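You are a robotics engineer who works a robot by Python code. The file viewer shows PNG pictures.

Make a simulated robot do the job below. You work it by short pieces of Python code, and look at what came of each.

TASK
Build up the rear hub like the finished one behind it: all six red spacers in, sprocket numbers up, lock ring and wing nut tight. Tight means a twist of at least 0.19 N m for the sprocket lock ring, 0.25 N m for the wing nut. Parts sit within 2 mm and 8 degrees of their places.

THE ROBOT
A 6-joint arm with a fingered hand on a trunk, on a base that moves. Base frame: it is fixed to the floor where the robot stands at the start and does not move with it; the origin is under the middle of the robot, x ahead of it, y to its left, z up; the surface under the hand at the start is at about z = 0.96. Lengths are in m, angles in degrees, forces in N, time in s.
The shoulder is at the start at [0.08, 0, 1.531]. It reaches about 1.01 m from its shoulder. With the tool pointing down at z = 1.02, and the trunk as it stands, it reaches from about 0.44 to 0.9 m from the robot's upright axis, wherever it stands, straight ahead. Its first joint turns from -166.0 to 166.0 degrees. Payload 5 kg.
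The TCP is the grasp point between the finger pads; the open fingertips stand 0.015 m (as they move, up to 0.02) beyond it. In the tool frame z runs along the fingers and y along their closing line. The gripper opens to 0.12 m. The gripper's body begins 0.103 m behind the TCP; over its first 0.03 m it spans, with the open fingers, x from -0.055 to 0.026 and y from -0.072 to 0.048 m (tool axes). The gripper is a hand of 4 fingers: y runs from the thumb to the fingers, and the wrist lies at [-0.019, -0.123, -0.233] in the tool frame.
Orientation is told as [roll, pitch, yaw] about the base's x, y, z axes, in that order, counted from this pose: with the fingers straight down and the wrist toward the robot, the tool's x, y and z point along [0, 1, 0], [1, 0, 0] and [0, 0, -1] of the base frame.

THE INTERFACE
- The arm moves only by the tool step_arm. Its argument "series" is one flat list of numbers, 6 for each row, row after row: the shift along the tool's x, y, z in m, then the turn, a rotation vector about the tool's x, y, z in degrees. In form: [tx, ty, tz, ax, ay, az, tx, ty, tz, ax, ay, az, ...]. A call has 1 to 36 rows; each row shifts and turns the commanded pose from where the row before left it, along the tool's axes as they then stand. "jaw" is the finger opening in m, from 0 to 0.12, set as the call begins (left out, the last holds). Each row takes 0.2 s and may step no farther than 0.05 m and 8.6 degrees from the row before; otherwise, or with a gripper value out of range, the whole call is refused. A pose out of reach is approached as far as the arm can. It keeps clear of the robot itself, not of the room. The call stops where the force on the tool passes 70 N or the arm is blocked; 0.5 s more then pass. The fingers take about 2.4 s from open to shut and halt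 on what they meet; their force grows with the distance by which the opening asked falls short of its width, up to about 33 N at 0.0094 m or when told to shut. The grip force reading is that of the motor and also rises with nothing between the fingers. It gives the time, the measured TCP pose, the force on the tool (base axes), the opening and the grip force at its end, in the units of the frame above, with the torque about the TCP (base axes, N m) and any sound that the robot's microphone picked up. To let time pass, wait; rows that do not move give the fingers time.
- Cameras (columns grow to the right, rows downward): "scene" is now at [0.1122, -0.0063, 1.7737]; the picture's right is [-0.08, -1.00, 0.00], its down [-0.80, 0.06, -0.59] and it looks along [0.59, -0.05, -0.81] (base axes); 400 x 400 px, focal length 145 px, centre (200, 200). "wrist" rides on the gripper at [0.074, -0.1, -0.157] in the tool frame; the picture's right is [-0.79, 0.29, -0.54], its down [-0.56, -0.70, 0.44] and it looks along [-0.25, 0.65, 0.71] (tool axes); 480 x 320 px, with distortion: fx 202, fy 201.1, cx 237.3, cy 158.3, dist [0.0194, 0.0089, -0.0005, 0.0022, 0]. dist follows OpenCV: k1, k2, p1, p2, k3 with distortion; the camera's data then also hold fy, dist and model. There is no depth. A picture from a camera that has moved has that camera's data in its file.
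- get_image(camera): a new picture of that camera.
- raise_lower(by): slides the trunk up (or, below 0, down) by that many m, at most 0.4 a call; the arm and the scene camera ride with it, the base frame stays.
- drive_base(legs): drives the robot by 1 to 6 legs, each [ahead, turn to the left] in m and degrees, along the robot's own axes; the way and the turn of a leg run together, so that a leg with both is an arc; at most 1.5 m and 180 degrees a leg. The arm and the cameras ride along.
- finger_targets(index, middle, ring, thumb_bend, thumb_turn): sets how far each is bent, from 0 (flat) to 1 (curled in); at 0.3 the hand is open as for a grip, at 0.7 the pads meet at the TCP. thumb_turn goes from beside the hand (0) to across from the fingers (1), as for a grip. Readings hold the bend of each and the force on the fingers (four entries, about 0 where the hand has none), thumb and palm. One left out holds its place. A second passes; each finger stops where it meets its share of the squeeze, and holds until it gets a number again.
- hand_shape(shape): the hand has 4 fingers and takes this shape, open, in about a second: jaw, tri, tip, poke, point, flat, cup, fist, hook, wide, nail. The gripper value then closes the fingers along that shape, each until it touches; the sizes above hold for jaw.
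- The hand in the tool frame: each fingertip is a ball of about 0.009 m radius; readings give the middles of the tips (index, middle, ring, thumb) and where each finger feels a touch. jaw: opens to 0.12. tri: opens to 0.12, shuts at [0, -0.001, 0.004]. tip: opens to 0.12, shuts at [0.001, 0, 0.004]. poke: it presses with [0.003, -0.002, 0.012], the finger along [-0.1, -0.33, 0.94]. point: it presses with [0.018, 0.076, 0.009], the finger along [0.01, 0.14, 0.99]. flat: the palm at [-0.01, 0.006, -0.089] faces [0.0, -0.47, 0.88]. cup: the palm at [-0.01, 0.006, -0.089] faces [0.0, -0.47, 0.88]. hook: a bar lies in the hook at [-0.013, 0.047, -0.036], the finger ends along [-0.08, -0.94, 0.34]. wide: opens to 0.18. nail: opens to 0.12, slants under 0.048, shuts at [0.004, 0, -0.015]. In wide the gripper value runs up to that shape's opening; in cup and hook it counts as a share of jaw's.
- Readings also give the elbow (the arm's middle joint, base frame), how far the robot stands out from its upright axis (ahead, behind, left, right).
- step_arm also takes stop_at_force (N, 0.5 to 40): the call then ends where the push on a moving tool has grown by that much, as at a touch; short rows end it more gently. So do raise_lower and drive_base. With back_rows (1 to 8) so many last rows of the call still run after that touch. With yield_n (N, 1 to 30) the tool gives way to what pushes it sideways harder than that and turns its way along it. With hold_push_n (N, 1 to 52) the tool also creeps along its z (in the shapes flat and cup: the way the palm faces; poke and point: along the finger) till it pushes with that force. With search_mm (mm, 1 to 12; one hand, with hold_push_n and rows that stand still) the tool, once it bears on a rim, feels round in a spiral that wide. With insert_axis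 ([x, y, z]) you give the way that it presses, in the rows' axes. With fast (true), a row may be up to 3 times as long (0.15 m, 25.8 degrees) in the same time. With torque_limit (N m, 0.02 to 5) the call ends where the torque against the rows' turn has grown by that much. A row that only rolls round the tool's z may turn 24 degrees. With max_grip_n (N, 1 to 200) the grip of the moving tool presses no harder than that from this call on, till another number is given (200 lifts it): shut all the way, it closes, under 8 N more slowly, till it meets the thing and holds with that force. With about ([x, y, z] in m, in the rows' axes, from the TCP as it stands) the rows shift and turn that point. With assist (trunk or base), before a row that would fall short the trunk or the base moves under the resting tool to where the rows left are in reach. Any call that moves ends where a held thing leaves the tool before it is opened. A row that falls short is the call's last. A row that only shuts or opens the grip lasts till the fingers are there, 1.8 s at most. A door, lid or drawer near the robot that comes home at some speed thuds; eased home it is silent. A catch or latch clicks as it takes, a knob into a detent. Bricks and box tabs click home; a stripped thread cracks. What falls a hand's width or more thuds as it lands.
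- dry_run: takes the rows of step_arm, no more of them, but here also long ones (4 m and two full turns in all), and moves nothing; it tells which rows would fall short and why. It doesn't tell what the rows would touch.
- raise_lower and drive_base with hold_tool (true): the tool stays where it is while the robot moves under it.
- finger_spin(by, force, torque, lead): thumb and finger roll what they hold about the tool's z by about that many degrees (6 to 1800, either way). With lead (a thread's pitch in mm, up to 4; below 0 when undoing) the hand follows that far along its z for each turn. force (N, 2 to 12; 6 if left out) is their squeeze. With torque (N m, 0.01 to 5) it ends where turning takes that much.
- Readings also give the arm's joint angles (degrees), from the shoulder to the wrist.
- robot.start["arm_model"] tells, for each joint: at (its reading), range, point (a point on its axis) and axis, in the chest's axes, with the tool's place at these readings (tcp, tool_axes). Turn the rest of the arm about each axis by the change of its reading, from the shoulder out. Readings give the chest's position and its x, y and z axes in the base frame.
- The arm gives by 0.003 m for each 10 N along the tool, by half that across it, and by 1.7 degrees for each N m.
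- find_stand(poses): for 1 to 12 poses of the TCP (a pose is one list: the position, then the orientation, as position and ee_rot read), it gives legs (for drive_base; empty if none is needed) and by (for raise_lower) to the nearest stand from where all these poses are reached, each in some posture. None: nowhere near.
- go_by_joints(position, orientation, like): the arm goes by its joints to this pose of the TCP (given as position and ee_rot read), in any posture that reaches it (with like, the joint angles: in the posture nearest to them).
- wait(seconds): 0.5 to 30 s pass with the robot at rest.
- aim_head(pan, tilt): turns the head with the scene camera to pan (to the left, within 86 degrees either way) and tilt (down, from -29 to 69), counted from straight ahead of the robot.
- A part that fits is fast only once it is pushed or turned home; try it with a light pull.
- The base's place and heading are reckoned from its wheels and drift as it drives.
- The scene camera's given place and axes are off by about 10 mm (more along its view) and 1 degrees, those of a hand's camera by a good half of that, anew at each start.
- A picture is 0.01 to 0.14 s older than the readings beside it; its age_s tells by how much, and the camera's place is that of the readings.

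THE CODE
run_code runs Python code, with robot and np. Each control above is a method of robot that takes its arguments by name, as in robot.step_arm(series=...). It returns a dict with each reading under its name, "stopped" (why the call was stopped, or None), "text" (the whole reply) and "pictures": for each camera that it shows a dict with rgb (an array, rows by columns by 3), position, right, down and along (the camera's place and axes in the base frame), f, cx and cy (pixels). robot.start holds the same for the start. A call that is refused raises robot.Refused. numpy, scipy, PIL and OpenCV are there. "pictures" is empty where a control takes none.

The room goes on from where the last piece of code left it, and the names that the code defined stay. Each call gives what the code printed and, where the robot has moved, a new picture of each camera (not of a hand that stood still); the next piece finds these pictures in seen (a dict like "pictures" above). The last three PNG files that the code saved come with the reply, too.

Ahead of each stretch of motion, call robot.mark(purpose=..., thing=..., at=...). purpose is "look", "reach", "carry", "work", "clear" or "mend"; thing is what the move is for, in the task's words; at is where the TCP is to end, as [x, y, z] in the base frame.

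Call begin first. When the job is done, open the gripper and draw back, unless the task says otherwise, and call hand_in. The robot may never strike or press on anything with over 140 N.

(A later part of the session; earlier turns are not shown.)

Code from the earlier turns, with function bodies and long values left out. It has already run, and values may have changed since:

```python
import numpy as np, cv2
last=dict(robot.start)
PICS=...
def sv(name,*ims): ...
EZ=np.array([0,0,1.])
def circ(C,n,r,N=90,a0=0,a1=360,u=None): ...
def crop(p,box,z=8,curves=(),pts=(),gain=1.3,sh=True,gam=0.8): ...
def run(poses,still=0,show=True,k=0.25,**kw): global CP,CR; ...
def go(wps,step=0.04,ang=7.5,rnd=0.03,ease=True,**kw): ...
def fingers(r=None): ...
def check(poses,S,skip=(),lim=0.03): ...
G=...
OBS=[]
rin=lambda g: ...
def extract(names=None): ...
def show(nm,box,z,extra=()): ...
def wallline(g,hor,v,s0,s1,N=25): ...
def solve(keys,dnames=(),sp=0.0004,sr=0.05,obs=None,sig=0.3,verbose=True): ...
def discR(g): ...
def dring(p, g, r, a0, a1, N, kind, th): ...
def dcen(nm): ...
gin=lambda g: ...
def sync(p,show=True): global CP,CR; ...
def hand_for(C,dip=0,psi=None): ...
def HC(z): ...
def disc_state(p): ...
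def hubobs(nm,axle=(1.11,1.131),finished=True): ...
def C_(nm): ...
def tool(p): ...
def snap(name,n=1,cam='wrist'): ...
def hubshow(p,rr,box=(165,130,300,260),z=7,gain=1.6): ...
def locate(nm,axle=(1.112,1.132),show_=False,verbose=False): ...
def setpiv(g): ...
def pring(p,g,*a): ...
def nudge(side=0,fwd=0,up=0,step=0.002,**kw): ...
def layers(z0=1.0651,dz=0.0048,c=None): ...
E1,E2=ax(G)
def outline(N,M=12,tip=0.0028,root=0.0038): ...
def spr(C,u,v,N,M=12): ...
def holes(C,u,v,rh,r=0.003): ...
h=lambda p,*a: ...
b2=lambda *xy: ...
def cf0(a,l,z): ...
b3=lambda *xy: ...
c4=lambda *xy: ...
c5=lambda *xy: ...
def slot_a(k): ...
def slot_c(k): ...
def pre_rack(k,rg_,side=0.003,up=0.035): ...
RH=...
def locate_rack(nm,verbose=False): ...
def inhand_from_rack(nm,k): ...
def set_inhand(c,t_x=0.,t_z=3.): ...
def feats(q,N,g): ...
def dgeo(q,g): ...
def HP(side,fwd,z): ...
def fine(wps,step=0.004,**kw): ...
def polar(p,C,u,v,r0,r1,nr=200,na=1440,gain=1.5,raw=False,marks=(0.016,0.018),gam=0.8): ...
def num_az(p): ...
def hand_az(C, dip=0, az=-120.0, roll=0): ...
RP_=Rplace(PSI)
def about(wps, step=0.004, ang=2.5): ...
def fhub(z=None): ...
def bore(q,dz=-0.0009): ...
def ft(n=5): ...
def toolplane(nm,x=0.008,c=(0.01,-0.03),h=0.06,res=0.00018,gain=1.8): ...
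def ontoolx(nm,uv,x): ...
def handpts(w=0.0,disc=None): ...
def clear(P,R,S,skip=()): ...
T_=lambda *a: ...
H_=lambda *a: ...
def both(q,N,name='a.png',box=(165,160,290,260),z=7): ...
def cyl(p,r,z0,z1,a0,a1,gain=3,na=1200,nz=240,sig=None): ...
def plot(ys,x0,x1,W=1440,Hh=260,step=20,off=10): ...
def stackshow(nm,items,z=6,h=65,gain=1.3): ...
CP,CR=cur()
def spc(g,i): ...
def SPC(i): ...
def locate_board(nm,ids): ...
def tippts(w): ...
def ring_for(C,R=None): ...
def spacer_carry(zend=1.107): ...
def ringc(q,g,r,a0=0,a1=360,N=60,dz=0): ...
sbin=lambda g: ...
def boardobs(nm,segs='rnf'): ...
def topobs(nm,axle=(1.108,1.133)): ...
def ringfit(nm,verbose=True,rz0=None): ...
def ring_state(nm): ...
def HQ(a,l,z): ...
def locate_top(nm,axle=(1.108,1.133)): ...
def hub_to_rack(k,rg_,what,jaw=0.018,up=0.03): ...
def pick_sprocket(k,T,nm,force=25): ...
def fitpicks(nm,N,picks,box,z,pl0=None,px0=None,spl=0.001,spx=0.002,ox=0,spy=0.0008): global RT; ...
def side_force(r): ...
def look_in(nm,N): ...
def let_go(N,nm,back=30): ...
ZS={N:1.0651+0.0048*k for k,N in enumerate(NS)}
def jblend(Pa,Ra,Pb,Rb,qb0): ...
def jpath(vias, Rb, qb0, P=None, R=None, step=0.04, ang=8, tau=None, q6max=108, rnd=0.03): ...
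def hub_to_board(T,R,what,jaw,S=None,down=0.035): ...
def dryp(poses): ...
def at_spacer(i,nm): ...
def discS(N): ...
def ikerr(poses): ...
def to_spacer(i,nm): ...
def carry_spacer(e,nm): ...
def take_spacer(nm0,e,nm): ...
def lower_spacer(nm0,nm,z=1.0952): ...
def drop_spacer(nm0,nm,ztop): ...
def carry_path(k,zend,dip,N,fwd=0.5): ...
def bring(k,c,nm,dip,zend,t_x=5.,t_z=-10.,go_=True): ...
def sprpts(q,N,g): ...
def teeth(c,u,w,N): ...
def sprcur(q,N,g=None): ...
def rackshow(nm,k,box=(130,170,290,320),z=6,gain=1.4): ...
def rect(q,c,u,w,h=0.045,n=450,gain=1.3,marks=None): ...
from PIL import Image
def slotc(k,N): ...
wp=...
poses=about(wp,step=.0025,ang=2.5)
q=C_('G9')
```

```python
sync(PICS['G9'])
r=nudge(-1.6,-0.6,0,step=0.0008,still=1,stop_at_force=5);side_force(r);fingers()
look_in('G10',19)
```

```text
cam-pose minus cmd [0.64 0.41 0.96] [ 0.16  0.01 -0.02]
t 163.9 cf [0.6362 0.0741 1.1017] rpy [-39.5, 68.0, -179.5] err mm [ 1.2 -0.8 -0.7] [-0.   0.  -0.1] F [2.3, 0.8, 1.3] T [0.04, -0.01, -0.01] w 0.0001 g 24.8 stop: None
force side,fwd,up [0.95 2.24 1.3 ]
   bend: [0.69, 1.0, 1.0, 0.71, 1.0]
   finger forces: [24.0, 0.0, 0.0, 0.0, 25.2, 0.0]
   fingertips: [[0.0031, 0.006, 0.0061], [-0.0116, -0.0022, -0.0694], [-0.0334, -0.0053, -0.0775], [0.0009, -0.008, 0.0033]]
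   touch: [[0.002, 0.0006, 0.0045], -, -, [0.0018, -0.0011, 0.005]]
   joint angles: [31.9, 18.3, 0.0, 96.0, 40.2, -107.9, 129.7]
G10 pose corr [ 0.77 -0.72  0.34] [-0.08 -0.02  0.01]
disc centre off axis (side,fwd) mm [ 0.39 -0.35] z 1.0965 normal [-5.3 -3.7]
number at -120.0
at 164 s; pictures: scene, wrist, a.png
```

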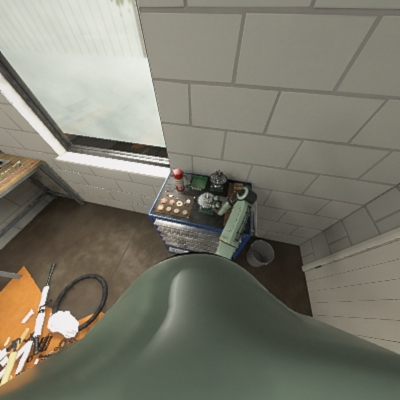

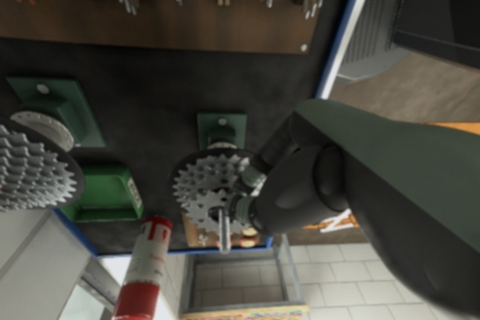

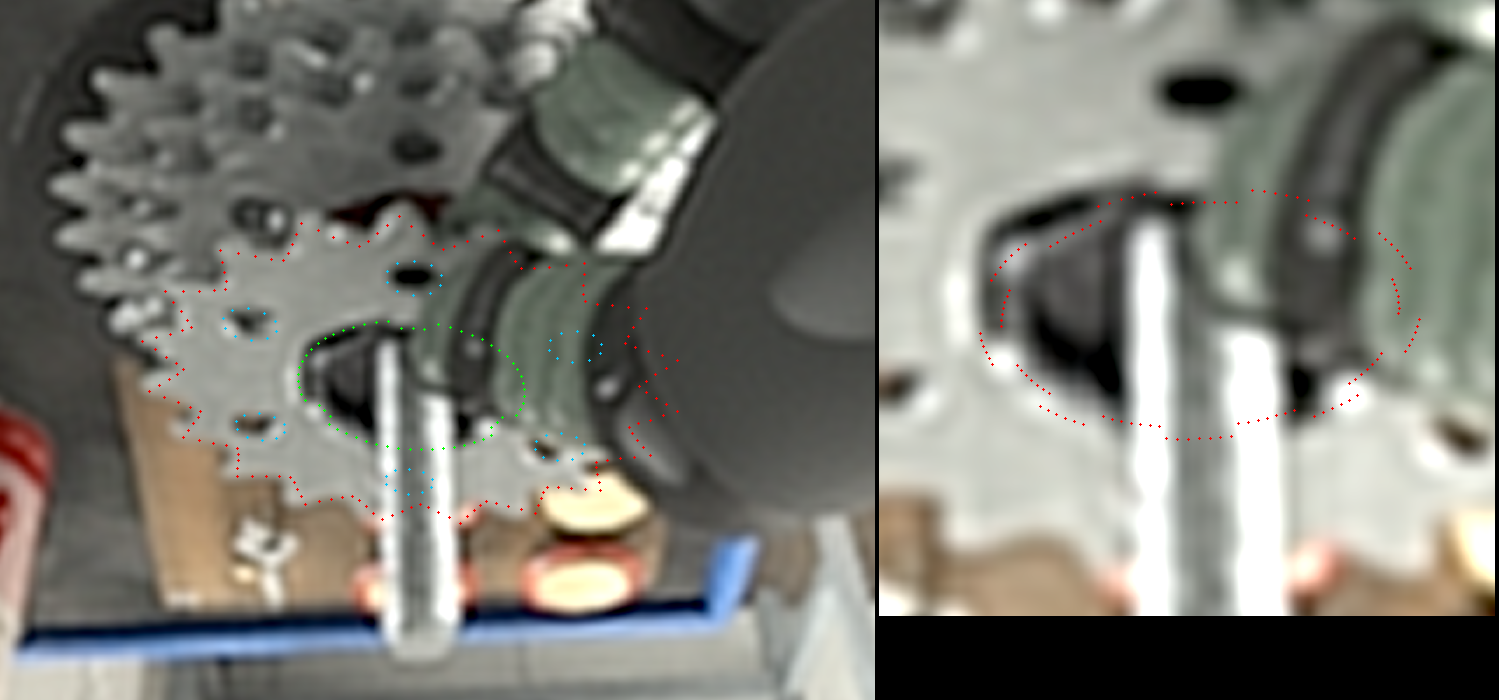

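```python
sync(PICS['G10'])
r=nudge(0.0,1.1,-0.3,step=0.0006,still=2,stop_at_force=5);side_force(r);fingers()
look_in('G11',19)
```

```text
cam-pose minus cmd [ 0.58 -0.07 -0.73] [-0.01 -0.05 -0.02]
t 164.9 cf [0.636  0.0743 1.102 ] rpy [-39.5, 67.9, -179.5] err mm [-0.3 -1.2  0.6] [-0.   0.2 -0. ] F [2.3, 0.3, 1.1] T [0.04, -0.02, 0.0] w 0.0001 g 24.7 stop: None
force side,fwd,up [1.17 1.95 0.53]
   bend: [0.69, 1.0, 1.0, 0.71, 1.0]
   finger forces: [24.0, 0.0, 0.1, 0.0, 25.1, 0.0]
   fingertips: [[0.0031, 0.006, 0.0061], [-0.0116, -0.0022, -0.0694], [-0.0334, -0.0053, -0.0775], [0.0009, -0.008, 0.0033]]
   touch: [[0.0022, 0.0008, 0.0043], -, -, [0.0028, -0.0013, 0.0052]]
   joint angles: [31.8, 18.3, 0.0, 96.1, 40.2, -107.9, 129.8]
G11 pose corr [ 0.75 -0.67  0.29] [-0.09 -0.03  0.01]
disc centre off axis (side,fwd) mm [-0.02 -0.23] z 1.0967 normal [-5.3 -3.7]
number at -120.0
at 165 s; pictures: scene, wrist, a.png
```

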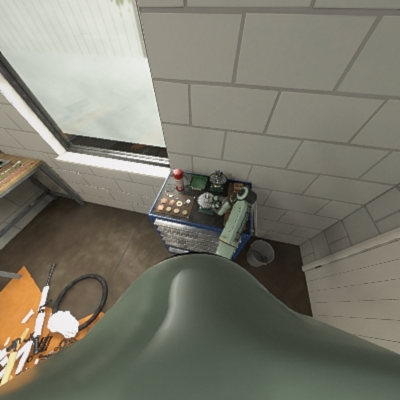

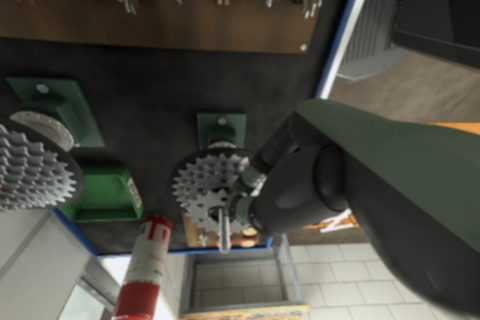

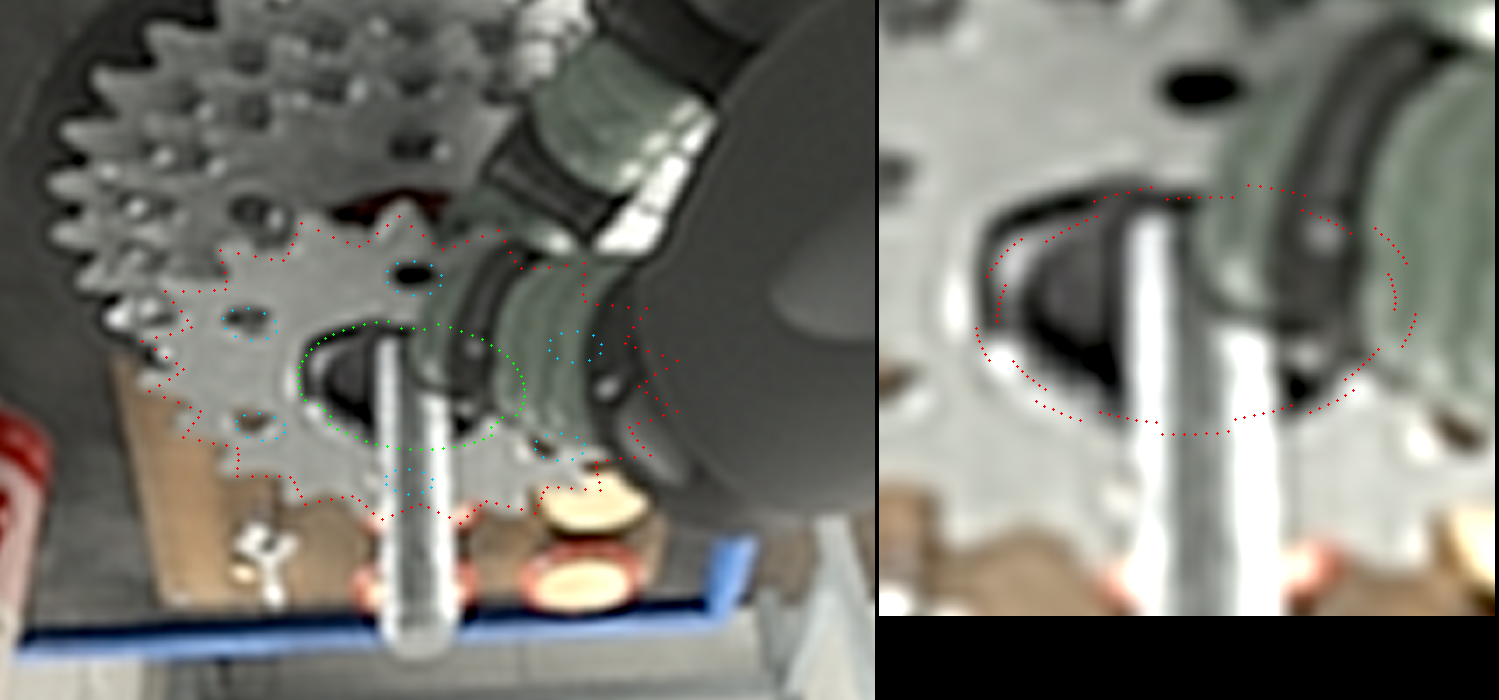

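```python
q=C_('G11');sv('a.png',crop(q,(170,160,280,255),10,[],gain=1.1))
ims=[]
for nm,N in(('F5',24),('G4',21),('G5',21)):
    c=HC(ZS[N]);a=np.radians(-120);u=E1*np.cos(a)+E2*np.sin(a);w=np.cross(EZ,u)
    ims.append(rect(C_(nm),c,u,w,h=0.05,n=500,gain=1.1,marks=[teeth(c,u,w,N),holes(c,u,w,RH[N],0.0035)]))
Image.fromarray(np.hstack(ims)).save('b.png')
```

```text
at 165 s; pictures: a.png, b.png
```

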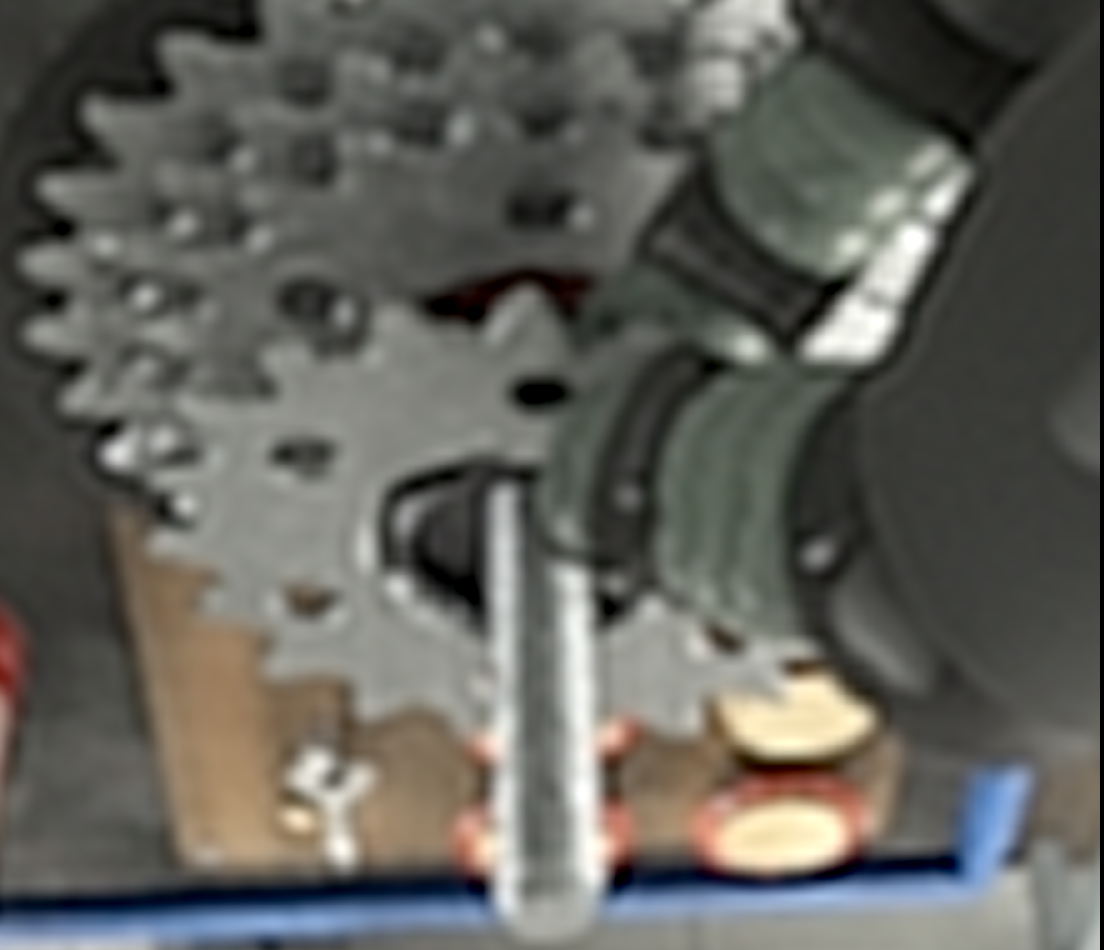

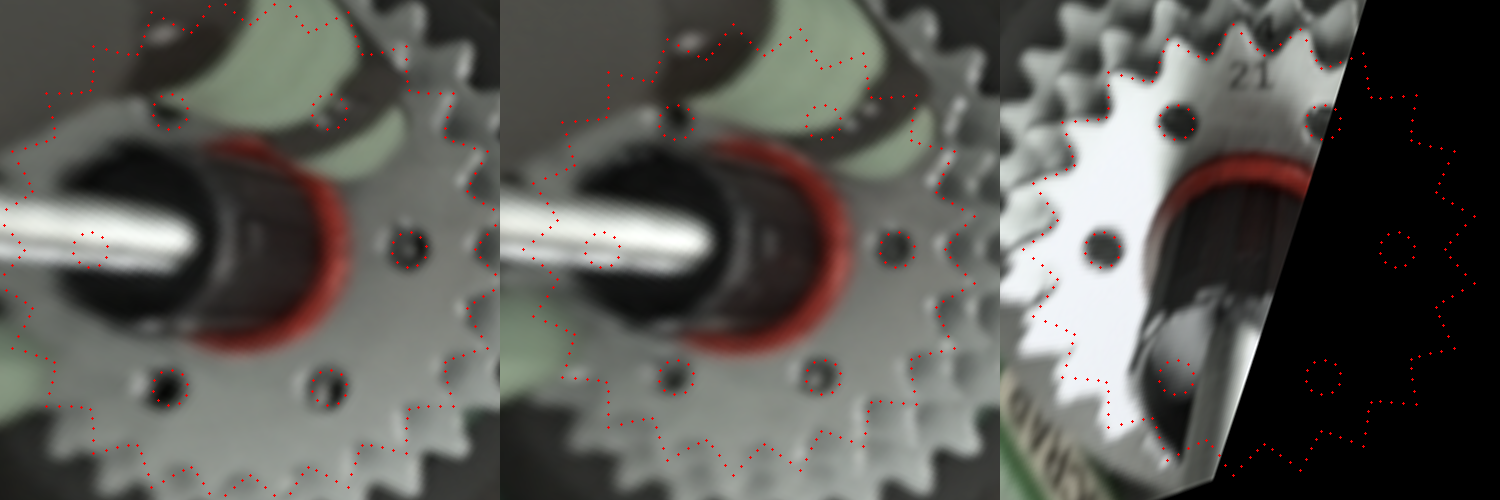

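```python
fitpicks('G11',19,H_(540,392,303,454,306,598,724,640)+T_(526,284,372,305,262,350,150,545,194,606,264,672,364,720,686,736),(170,160),10,pl0=0.030,px0=-0.0005,spl=0.0008)
disc_state(PICS['G11']);print(num_az(PICS['G11']))
q=C_('G11');sv('a.png',crop(q,(170,160,280,255),10,sprcur(q,19),gain=1.1))
B=bore(q,0.0009);print([(a,round(B[a//2,2],4)) for a in range(0,360,30)])
```

```text
{'px': 0.0003, 'pl': 0.0303, 'py': 0.0026, 't_x': 13.8861, 't_z': -8.3538, 't_y': 0.1541} tip 2.83 cost 7.8 res [-0.2 -0.  -0.9  0.1 -0.5  1.2  1.3  0.5 -0.4  1.4  1.5 -0.6  0.3 -1.6 -0.4 -0.3 -0.3  0.9  0.4 -0.3 -0.3 -1.   0.8 -0.6  0.3  0.4  0.2  0.   0.1]
disc centre off axis (side,fwd) mm [ 1.52 -0.12] z 1.097 normal [-5.7 -2.9]
-122.32707835959583
[(0, np.float64(1.097)), (30, np.float64(1.0961)), (60, np.float64(1.0951)), (90, np.float64(1.0944)), (120, np.float64(1.0941)), (150, np.float64(1.0946)), (180, np.float64(1.0951)), (210, np.float64(1.0961)), (240, np.float64(1.0971)), (270, np.float64(1.0976)), (300, np.float64(1.098)), (330, np.float64(1.0978))]
at 165 s; pictures: a.png
```

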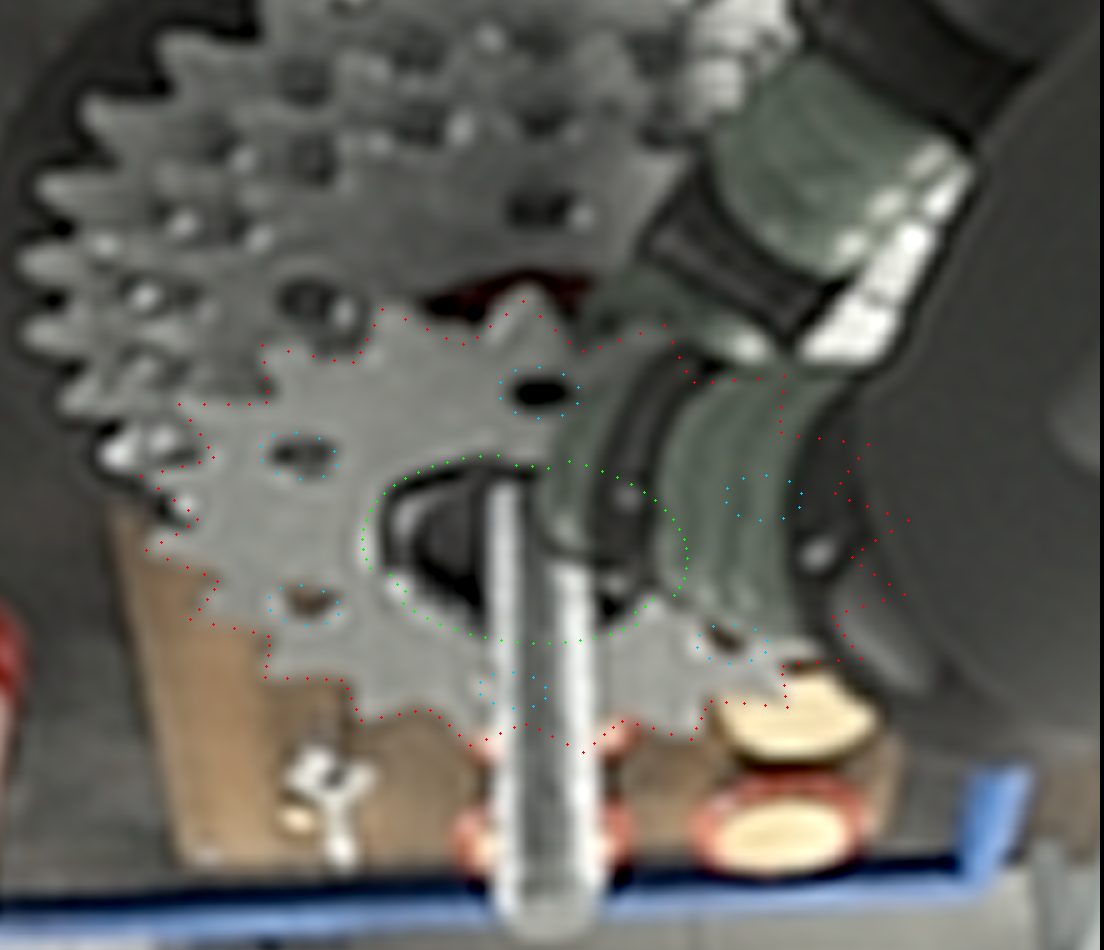

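```python
sync(PICS['G11'])
robot.mark(purpose='carry',thing='19 tooth sprocket',at=list(CP))
r=go([(CP+RP_[:,2]*0.0018+EZ*0.001,CR),(CP+RP_[:,2]*0.0022-RP_[:,0]*0.0005+EZ*0.0055,CR)],step=0.003,rnd=0.0005,ease=False,k=0,still=1);side_force(r);fingers()
snap('G12',12);locate('G12');disc_state(PICS['G12'])
q=C_('G12');sv('a.png',crop(q,(170,160,280,255),10,sprcur(q,19),gain=1.1))
```

```text
cam-pose minus cmd [-1.   -0.34  0.56] [-0.02  0.06 -0.02]
t 165.8 cf [0.635  0.0758 1.1075] rpy [-39.2, 67.9, -179.1] err mm [-1.1 -1.   0. ] [-0.1  0.1  0.1] F [0.5, 0.6, 0.1] T [0.01, 0.03, 0.02] w 0.0001 g 25.1 stop: None
force side,fwd,up [-0.11  0.77  0.1 ]
   bend: [0.69, 1.0, 1.0, 0.71, 1.0]
   finger forces: [24.3, 0.0, 0.0, 0.0, 23.9, 0.0]
   fingertips: [[0.0031, 0.006, 0.0061], [-0.0116, -0.0022, -0.0694], [-0.0334, -0.0053, -0.0775], [0.0009, -0.008, 0.0033]]
   touch: [[0.0017, 0.0007, 0.0038], -, -, [0.0019, -0.001, 0.004]]
   joint angles: [31.5, 18.4, 0.0, 96.8, 40.2, -108.5, 130.5]
G12 pose corr [ 1.46 -0.82 -0.85] [-0.08 -0.04 -0.01]
disc centre off axis (side,fwd) mm [-0.04  1.38] z 1.1014 normal [-5.7 -3. ]
at 166 s; pictures: scene, wrist, a.png
```

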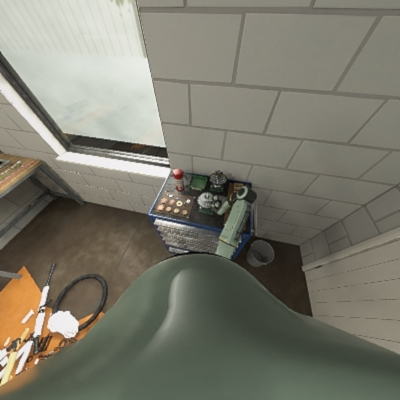

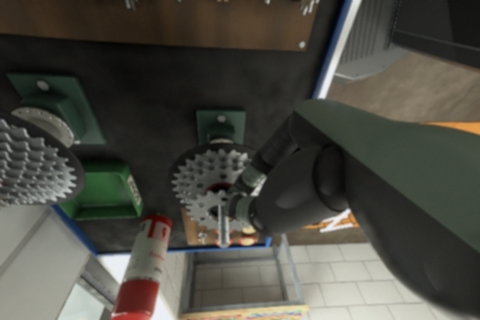

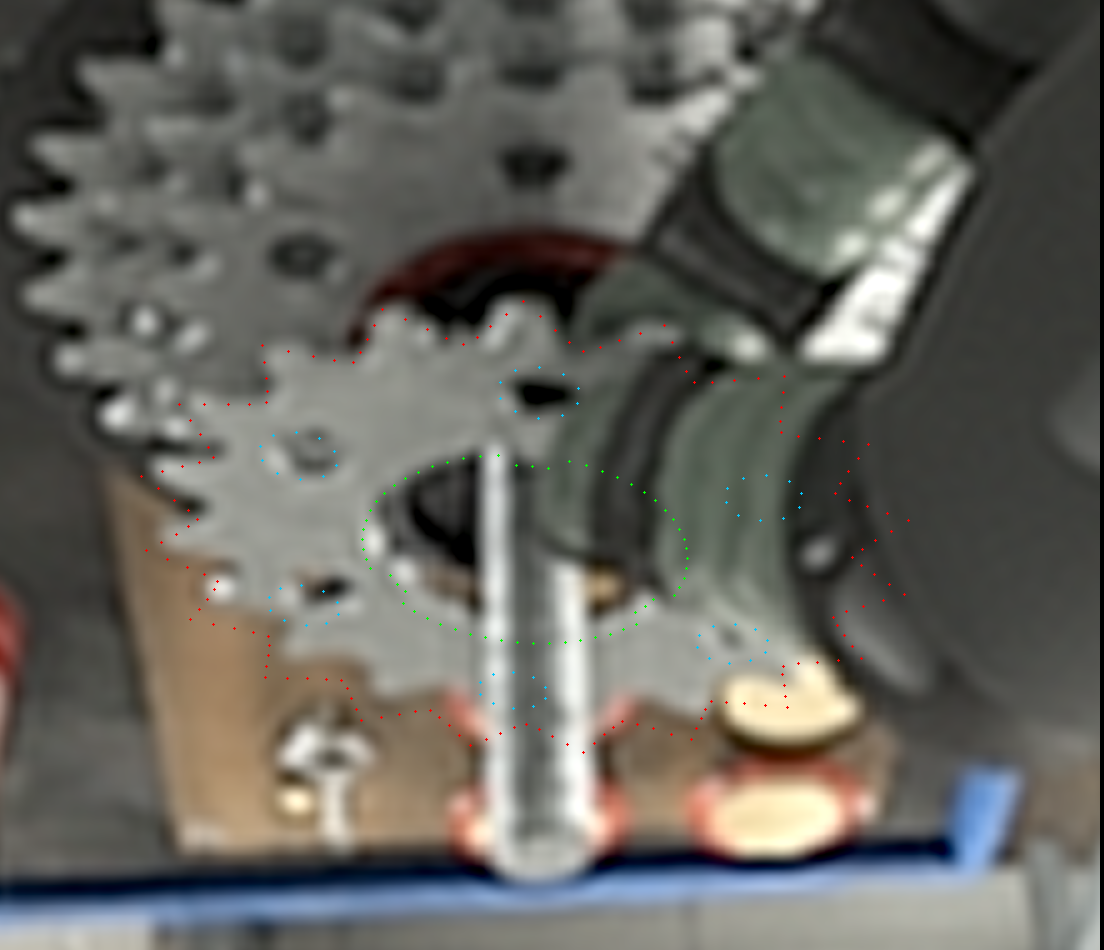

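```python
fitpicks('G12',19,H_(541,393,312,455,322,588,730,636)+T_(522,297,385,308,266,350,152,470,160,535,212,594,283,652,380,694,706,712),(170,160),10,pl0=0.030,px0=-0.0008,spl=0.0008)
disc_state(PICS['G12']);print(num_az(PICS['G12']))
q=C_('G12');sv('a.png',crop(q,(170,160,280,255),10,sprcur(q,19),gain=1.1))
B=bore(q,0.0009);print([(a,round(float(B[a//2,2]),4)) for a in range(0,360,30)])
OBS.clear();locate('G12');sv('b.png',show('G12',(160,120,300,260),7))
```

```text
{'px': -0.0006, 'pl': 0.0302, 'py': 0.0025, 't_x': 11.1794, 't_z': -9.0632, 't_y': 1.0555} tip 2.89 cost 5.5 res [ 0.2  0.5 -1.  -0.4 -0.7  0.9  1.9 -0.9  0.2  0.8 -0.2  0.1  0.2 -1.   0.2 -0.8  0.4 -0.2 -0.5  0.7  0.2  0.1  0.1 -0.2 -0.   0.2  0.3  0.1  0.   0.2  0.2]
disc centre off axis (side,fwd) mm [-1.2   1.31] z 1.1002 normal [-5.1 -5.7]
-120.8230071196596
[(0, 1.1011), (30, 1.1), (60, 1.0989), (90, 1.0978), (120, 1.0971), (150, 1.0972), (180, 1.0976), (210, 1.0986), (240, 1.0998), (270, 1.1007), (300, 1.1015), (330, 1.1016)]
G12 pose corr [ 1.47 -0.82 -0.84] [-0.08 -0.04 -0.01]
at 166 s; pictures: a.png, b.png
```

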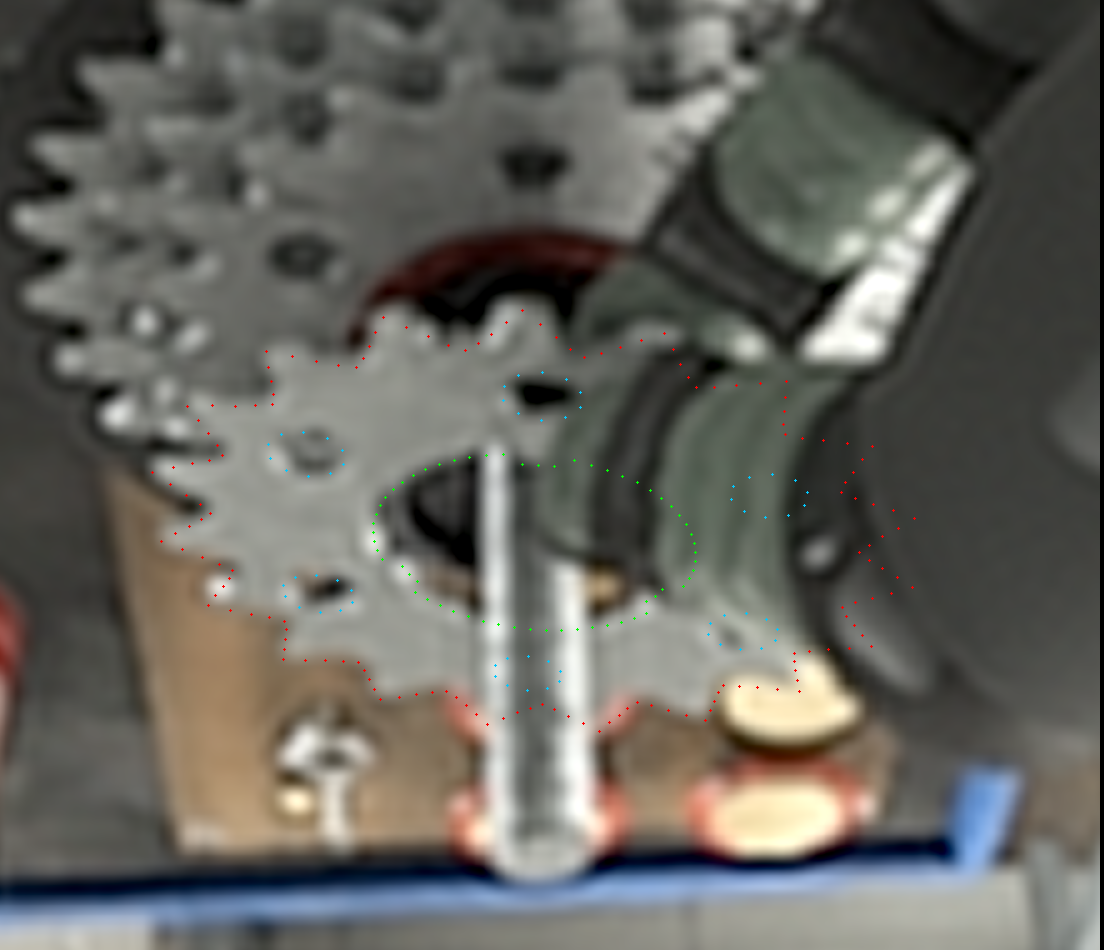

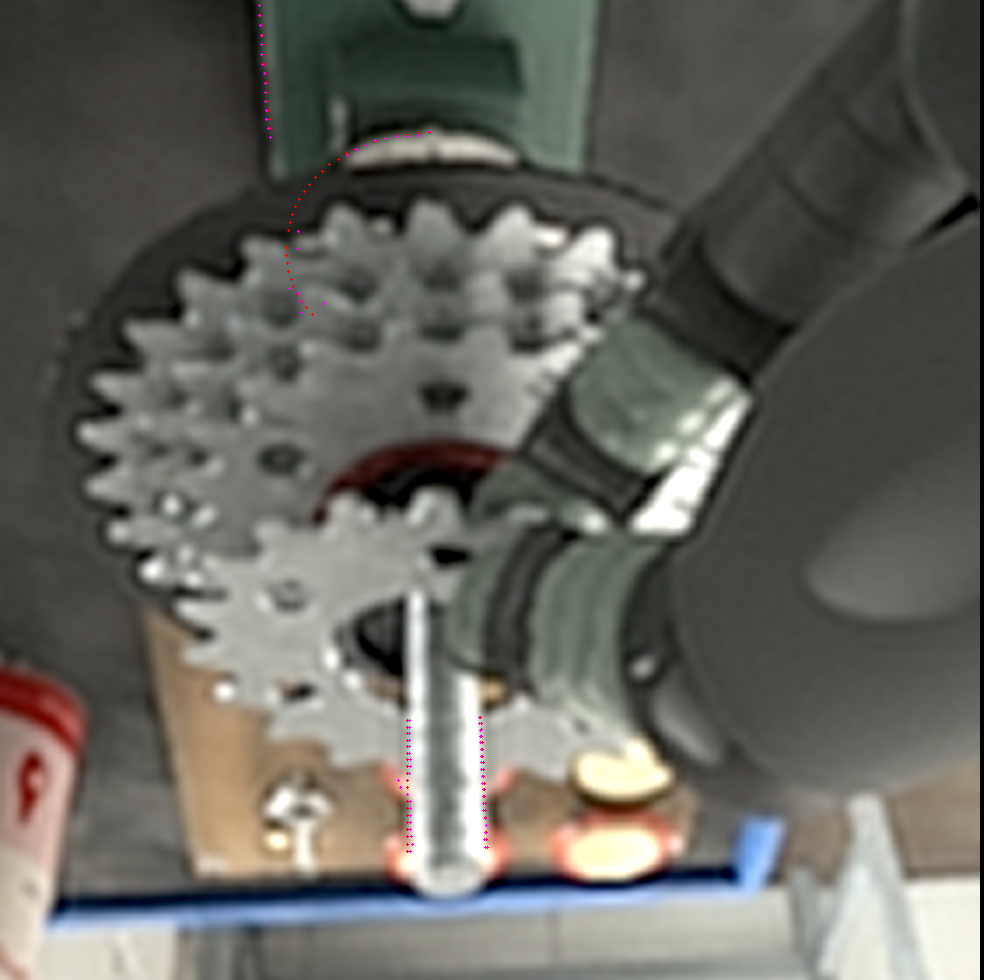

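```python
def seated(N,az=-120.):
    c=HC(ZS[N]);a=np.radians(az);u=E1*np.cos(a)+E2*np.sin(a);w=np.cross(EZ,u)
    return [teeth(c,u,w,N)]+([holes(c,u,w,RH[N],0.0035)] if N in RH else [])
q=C_('G12')
sv('a.png',crop(q,(165,140,265,240),11,seated(21)+[seated(28)[0],circ(HC(1.0777),EZ,0.0215,60),circ(HC(G['z4']),EZ,.005,16)],gain=1.3))
```

```text
at 166 s; pictures: a.png
```

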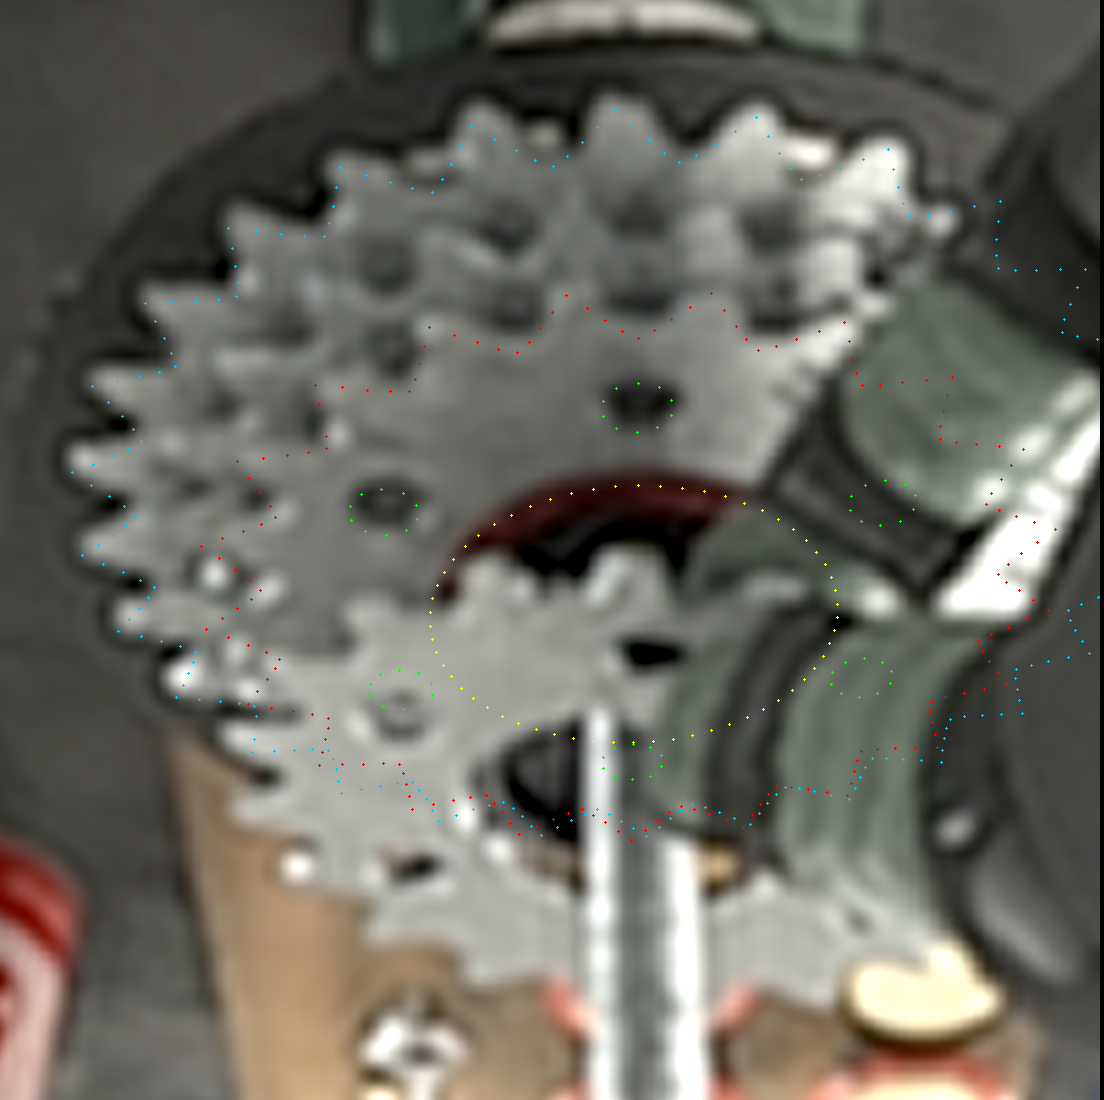

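```python
G['t_y']=1.3
sync(PICS['G12'])
poses=about([hand_az(HP(-0.3,1.5,1.1012),10),hand_az(HP(-0.2,1.5,1.0995),13)],step=.0025,ang=2.5)
r=run(poses,stop_at_force=5);side_force(r)
snap('G13',12);locate('G13');disc_state(PICS['G13']);print(num_az(PICS['G13']))
q=C_('G13');sv('a.png',crop(q,(170,160,280,255),10,sprcur(q,19)+seated(21)[1:],gain=1.1))
```

```text
cam-pose minus cmd [-1.2   0.29 -0.99] [-0.07  0.11  0.07]
t 167.5 cf [0.6378 0.0768 1.1101] rpy [-19.7, 64.2, -160.0] err mm [ 1.3 -1.2  0.3] [-0.1 -0.  -0.1] F [0.1, 0.4, 0.4] T [0.0, 0.02, 0.03] w 0.0001 g 24.9 stop: None
force side,fwd,up [-0.23  0.34  0.4 ]
G13 pose corr [ 0.33 -0.52 -0.06] [-0.05 -0.09  0.09]
disc centre off axis (side,fwd) mm [0.75 3.29] z 1.0997 normal [ -0.2 -12.8]
-120.130578568455
at 167 s; pictures: scene, wrist, a.png
```

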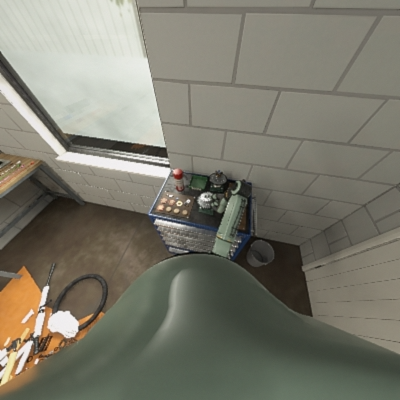

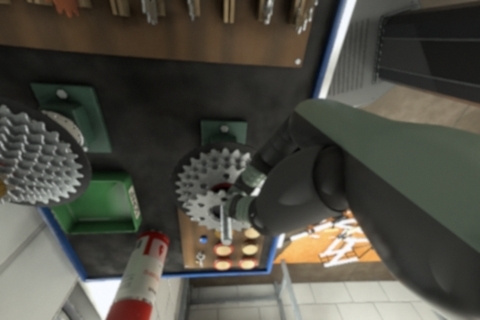

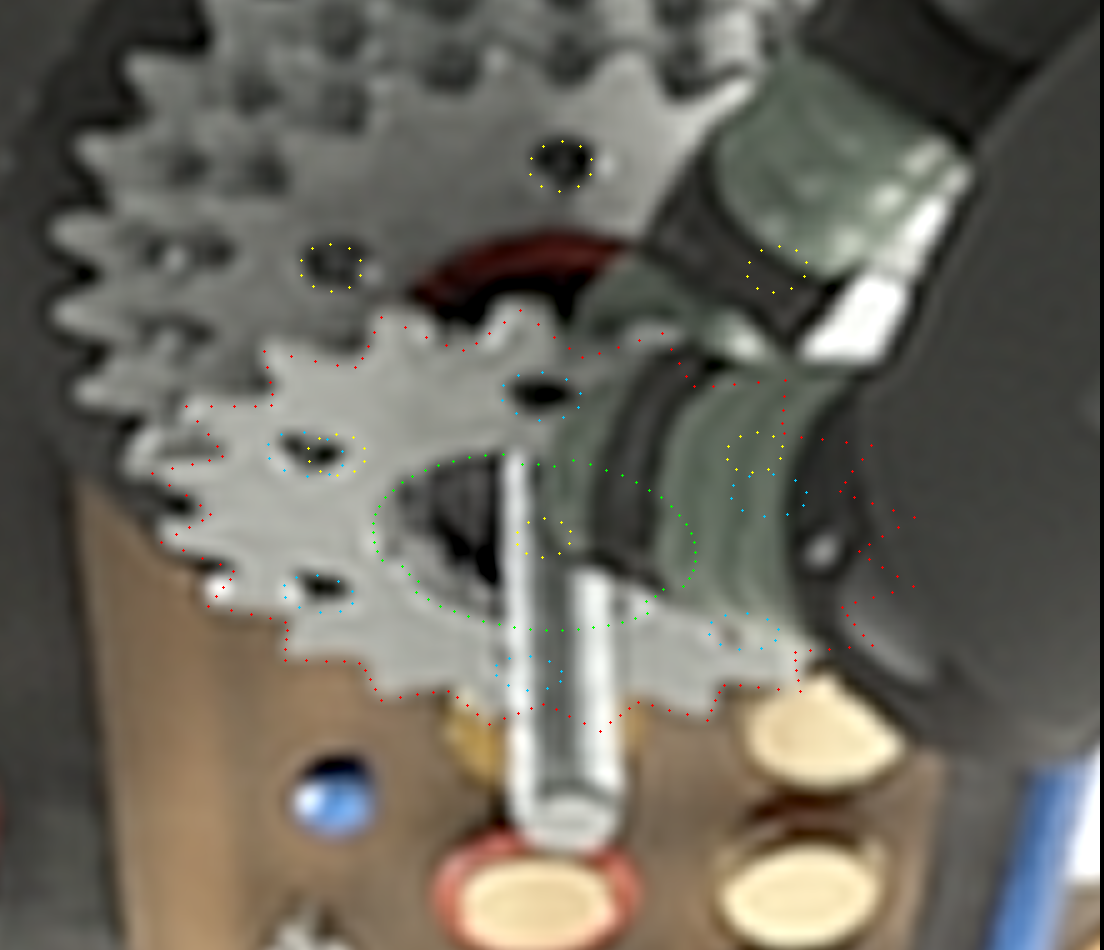

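```python
sync(PICS['G13'])
poses=about([hand_az(HP(-0.2,1.6,1.0995),13),hand_az(HP(-0.2,-0.6,1.099),13)],step=.002,ang=2.5)
r=run(poses,stop_at_force=4);side_force(r)
snap('G14',12);locate('G14');disc_state(PICS['G14']);print(num_az(PICS['G14']))
q=C_('G14');sv('a.png',crop(q,(170,160,280,255),10,sprcur(q,19)+seated(21)[1:],gain=1.1))
```

```text
cam-pose minus cmd [1.57 0.85 0.04] [ 0.   -0.12 -0.08]
t 168.4 cf [0.6358 0.0749 1.109 ] rpy [-19.7, 64.2, -159.9] err mm [ 0.4 -1.  -0.3] [-0.1 -0.   0. ] F [2.6, 1.8, -1.1] T [0.03, -0.01, 0.0] w 0.0001 g 25.5 stop: None
force side,fwd,up [ 0.41  3.14 -1.1 ]
G14 pose corr [ 1.73 -0.82 -0.09] [-0.   -0.09 -0.05]
disc centre off axis (side,fwd) mm [-0.57 -0.08] z 1.0989 normal [ -0.1 -12.8]
-120.10536610597676
at 168 s; pictures: scene, wrist, a.png
```

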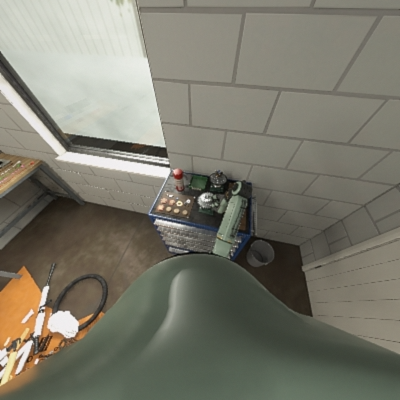

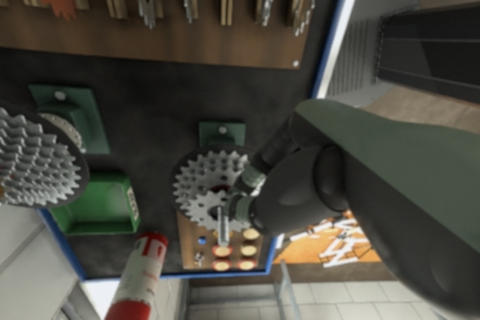

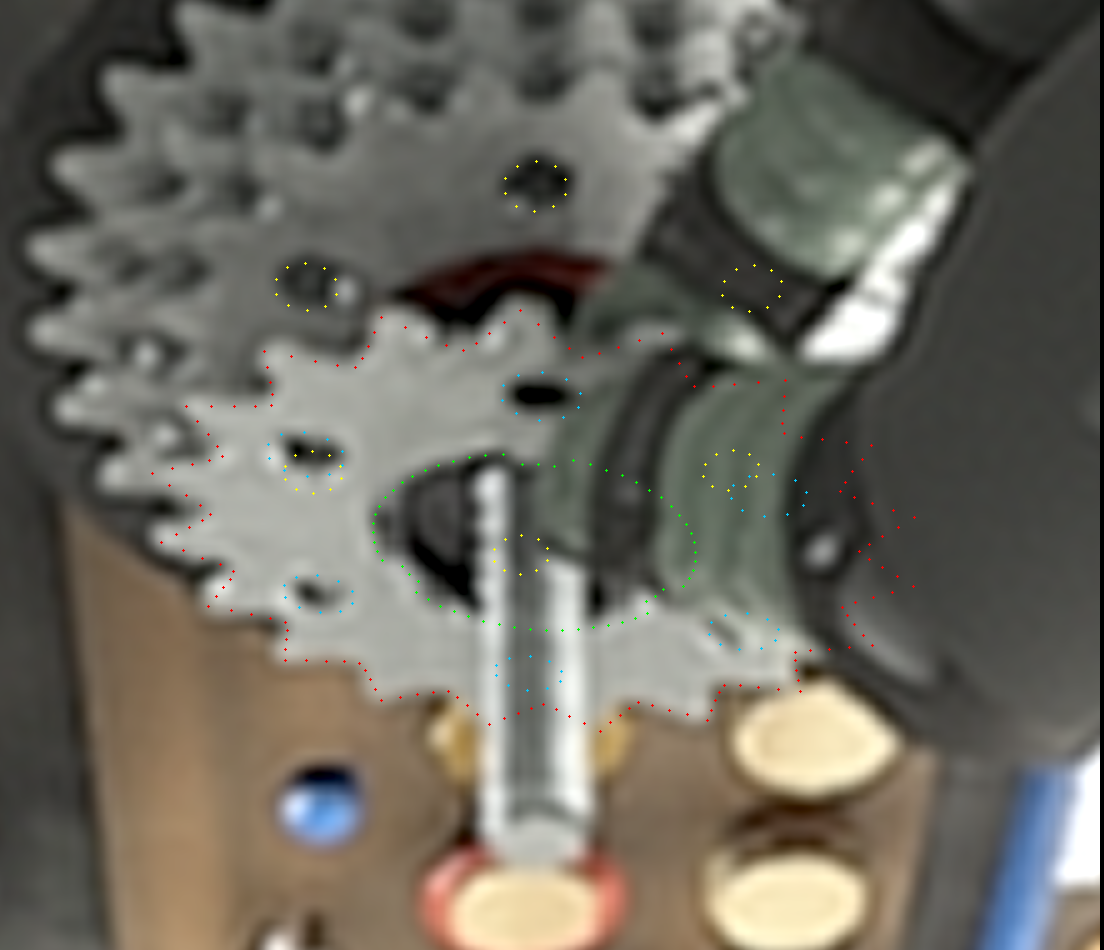

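```python
sync(PICS['G14'])
poses=about([hand_az(HP(-0.6,-0.3,1.0962),9.5),hand_az(HP(-0.5,0.0,1.093),9)],step=.002,ang=2.)
check(poses,tippts(0),lim=.01)
r=run(poses,stop_at_force=5);side_force(r);fingers()
snap('G15',12);locate('G15');disc_state(PICS['G15']);print(num_az(PICS['G15']))
q=C_('G15');sv('a.png',crop(q,(170,160,280,255),10,sprcur(q,19)+seated(21)[1:],gain=1.1))
```

```text
cam-pose minus cmd [-0.02  0.91 -0.04] [-0.04 -0.17 -0.07]
rows 4 near: {'hub': (0.003, 3), 'stack': (0.001, 3)} ik err 0.0 q end [  30.   17.    0.   99.   35. -108.  128.] max dq [1. 1. 0. 0. 2. 1. 1.]
t 169.6 cf [0.6351 0.0736 1.102 ] rpy [-24.9, 67.7, -164.5] err mm [-0.4 -2.2  0.9] [0.3 0.3 0.2] F [2.2, 1.2, 0.7] T [0.04, -0.05, 0.02] w 0.0001 g 25.0 stop: None
force side,fwd,up [0.59 2.44 0.7 ]
   bend: [0.69, 1.0, 1.0, 0.71, 1.0]
   finger forces: [23.8, 0.0, 0.0, 0.0, 24.8, 0.0]
   fingertips: [[0.0031, 0.006, 0.0061], [-0.0116, -0.0022, -0.0694], [-0.0334, -0.0053, -0.0775], [0.0009, -0.008, 0.0033]]
   touch: [[0.0021, 0.001, 0.0034], -, -, [0.002, -0.0011, 0.0052]]
   joint angles: [30.2, 17.8, 0.0, 98.7, 35.4, -108.0, 127.6]
G15 pose corr [ 1.37 -0.58 -1.4 ] [-0.04 -0.07  0.02]
disc centre off axis (side,fwd) mm [-0.28 -0.56] z 1.0938 normal [-0.6 -8.9]
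-119.86110747492445
at 170 s; pictures: scene, wrist, a.png
```

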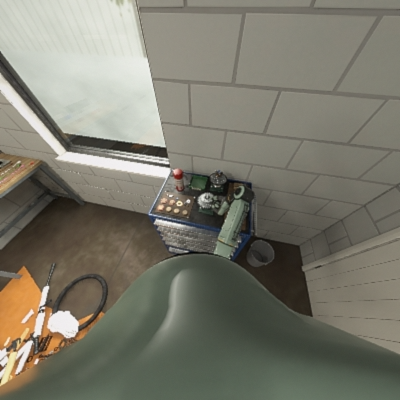

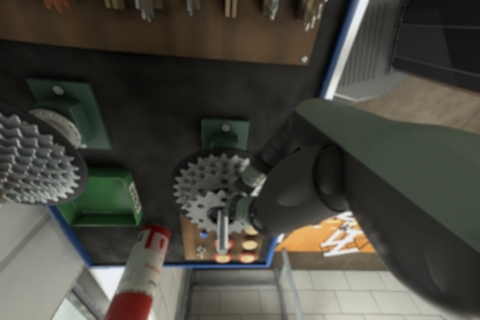

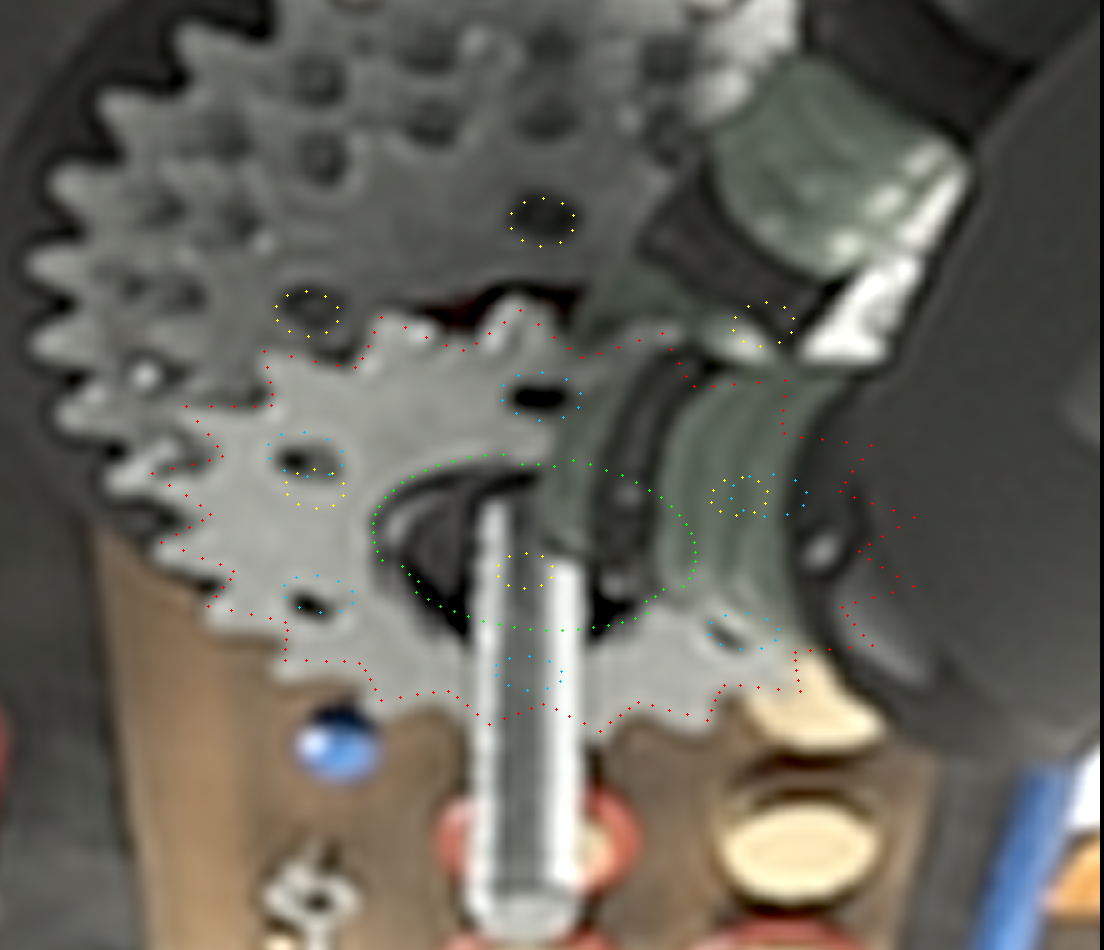

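```python
fitpicks('G15',19,H_(540,397,305,461,308,604,726,636)+T_(518,296,385,316,266,358,155,552,203,620,274,677,372,716,698,732),(170,160),10,pl0=0.0302,px0=-0.0003,spl=0.0008)
disc_state(PICS['G15']);print(num_az(PICS['G15']))
q=C_('G15');B=bore(q,0.0009);print([(a,round(float(B[a//2,2]),4)) for a in range(0,360,30)])
sv('b.png',crop(q,(200,195,250,235),22,[fhub()[::2],bore(q)[::2]],gain=1.5))
```

```text
{'px': -0.0002, 'pl': 0.0304, 'py': 0.0027, 't_x': 13.8478, 't_z': -9.4196, 't_y': 0.732} tip 2.59 cost 5.2 res [-0.  -0.1 -0.8  0.4  0.3  1.1  1.7  0.6  0.7  0.9 -0.3 -0.7 -0.1 -1.2 -0.1  0.1 -0.5 -0.1  0.2 -0.4 -0.2 -0.2  0.  -0.8  0.3  0.   0.2  0.1 -0.4]
disc centre off axis (side,fwd) mm [ 0.16 -0.24] z 1.095 normal [-0.1 -6.3]
-120.62565945349724
[(0, 1.096), (30, 1.0956), (60, 1.095), (90, 1.0941), (120, 1.0931), (150, 1.0926), (180, 1.0922), (210, 1.0925), (240, 1.0932), (270, 1.0941), (300, 1.0951), (330, 1.0958)]
at 170 s; pictures: b.png
```

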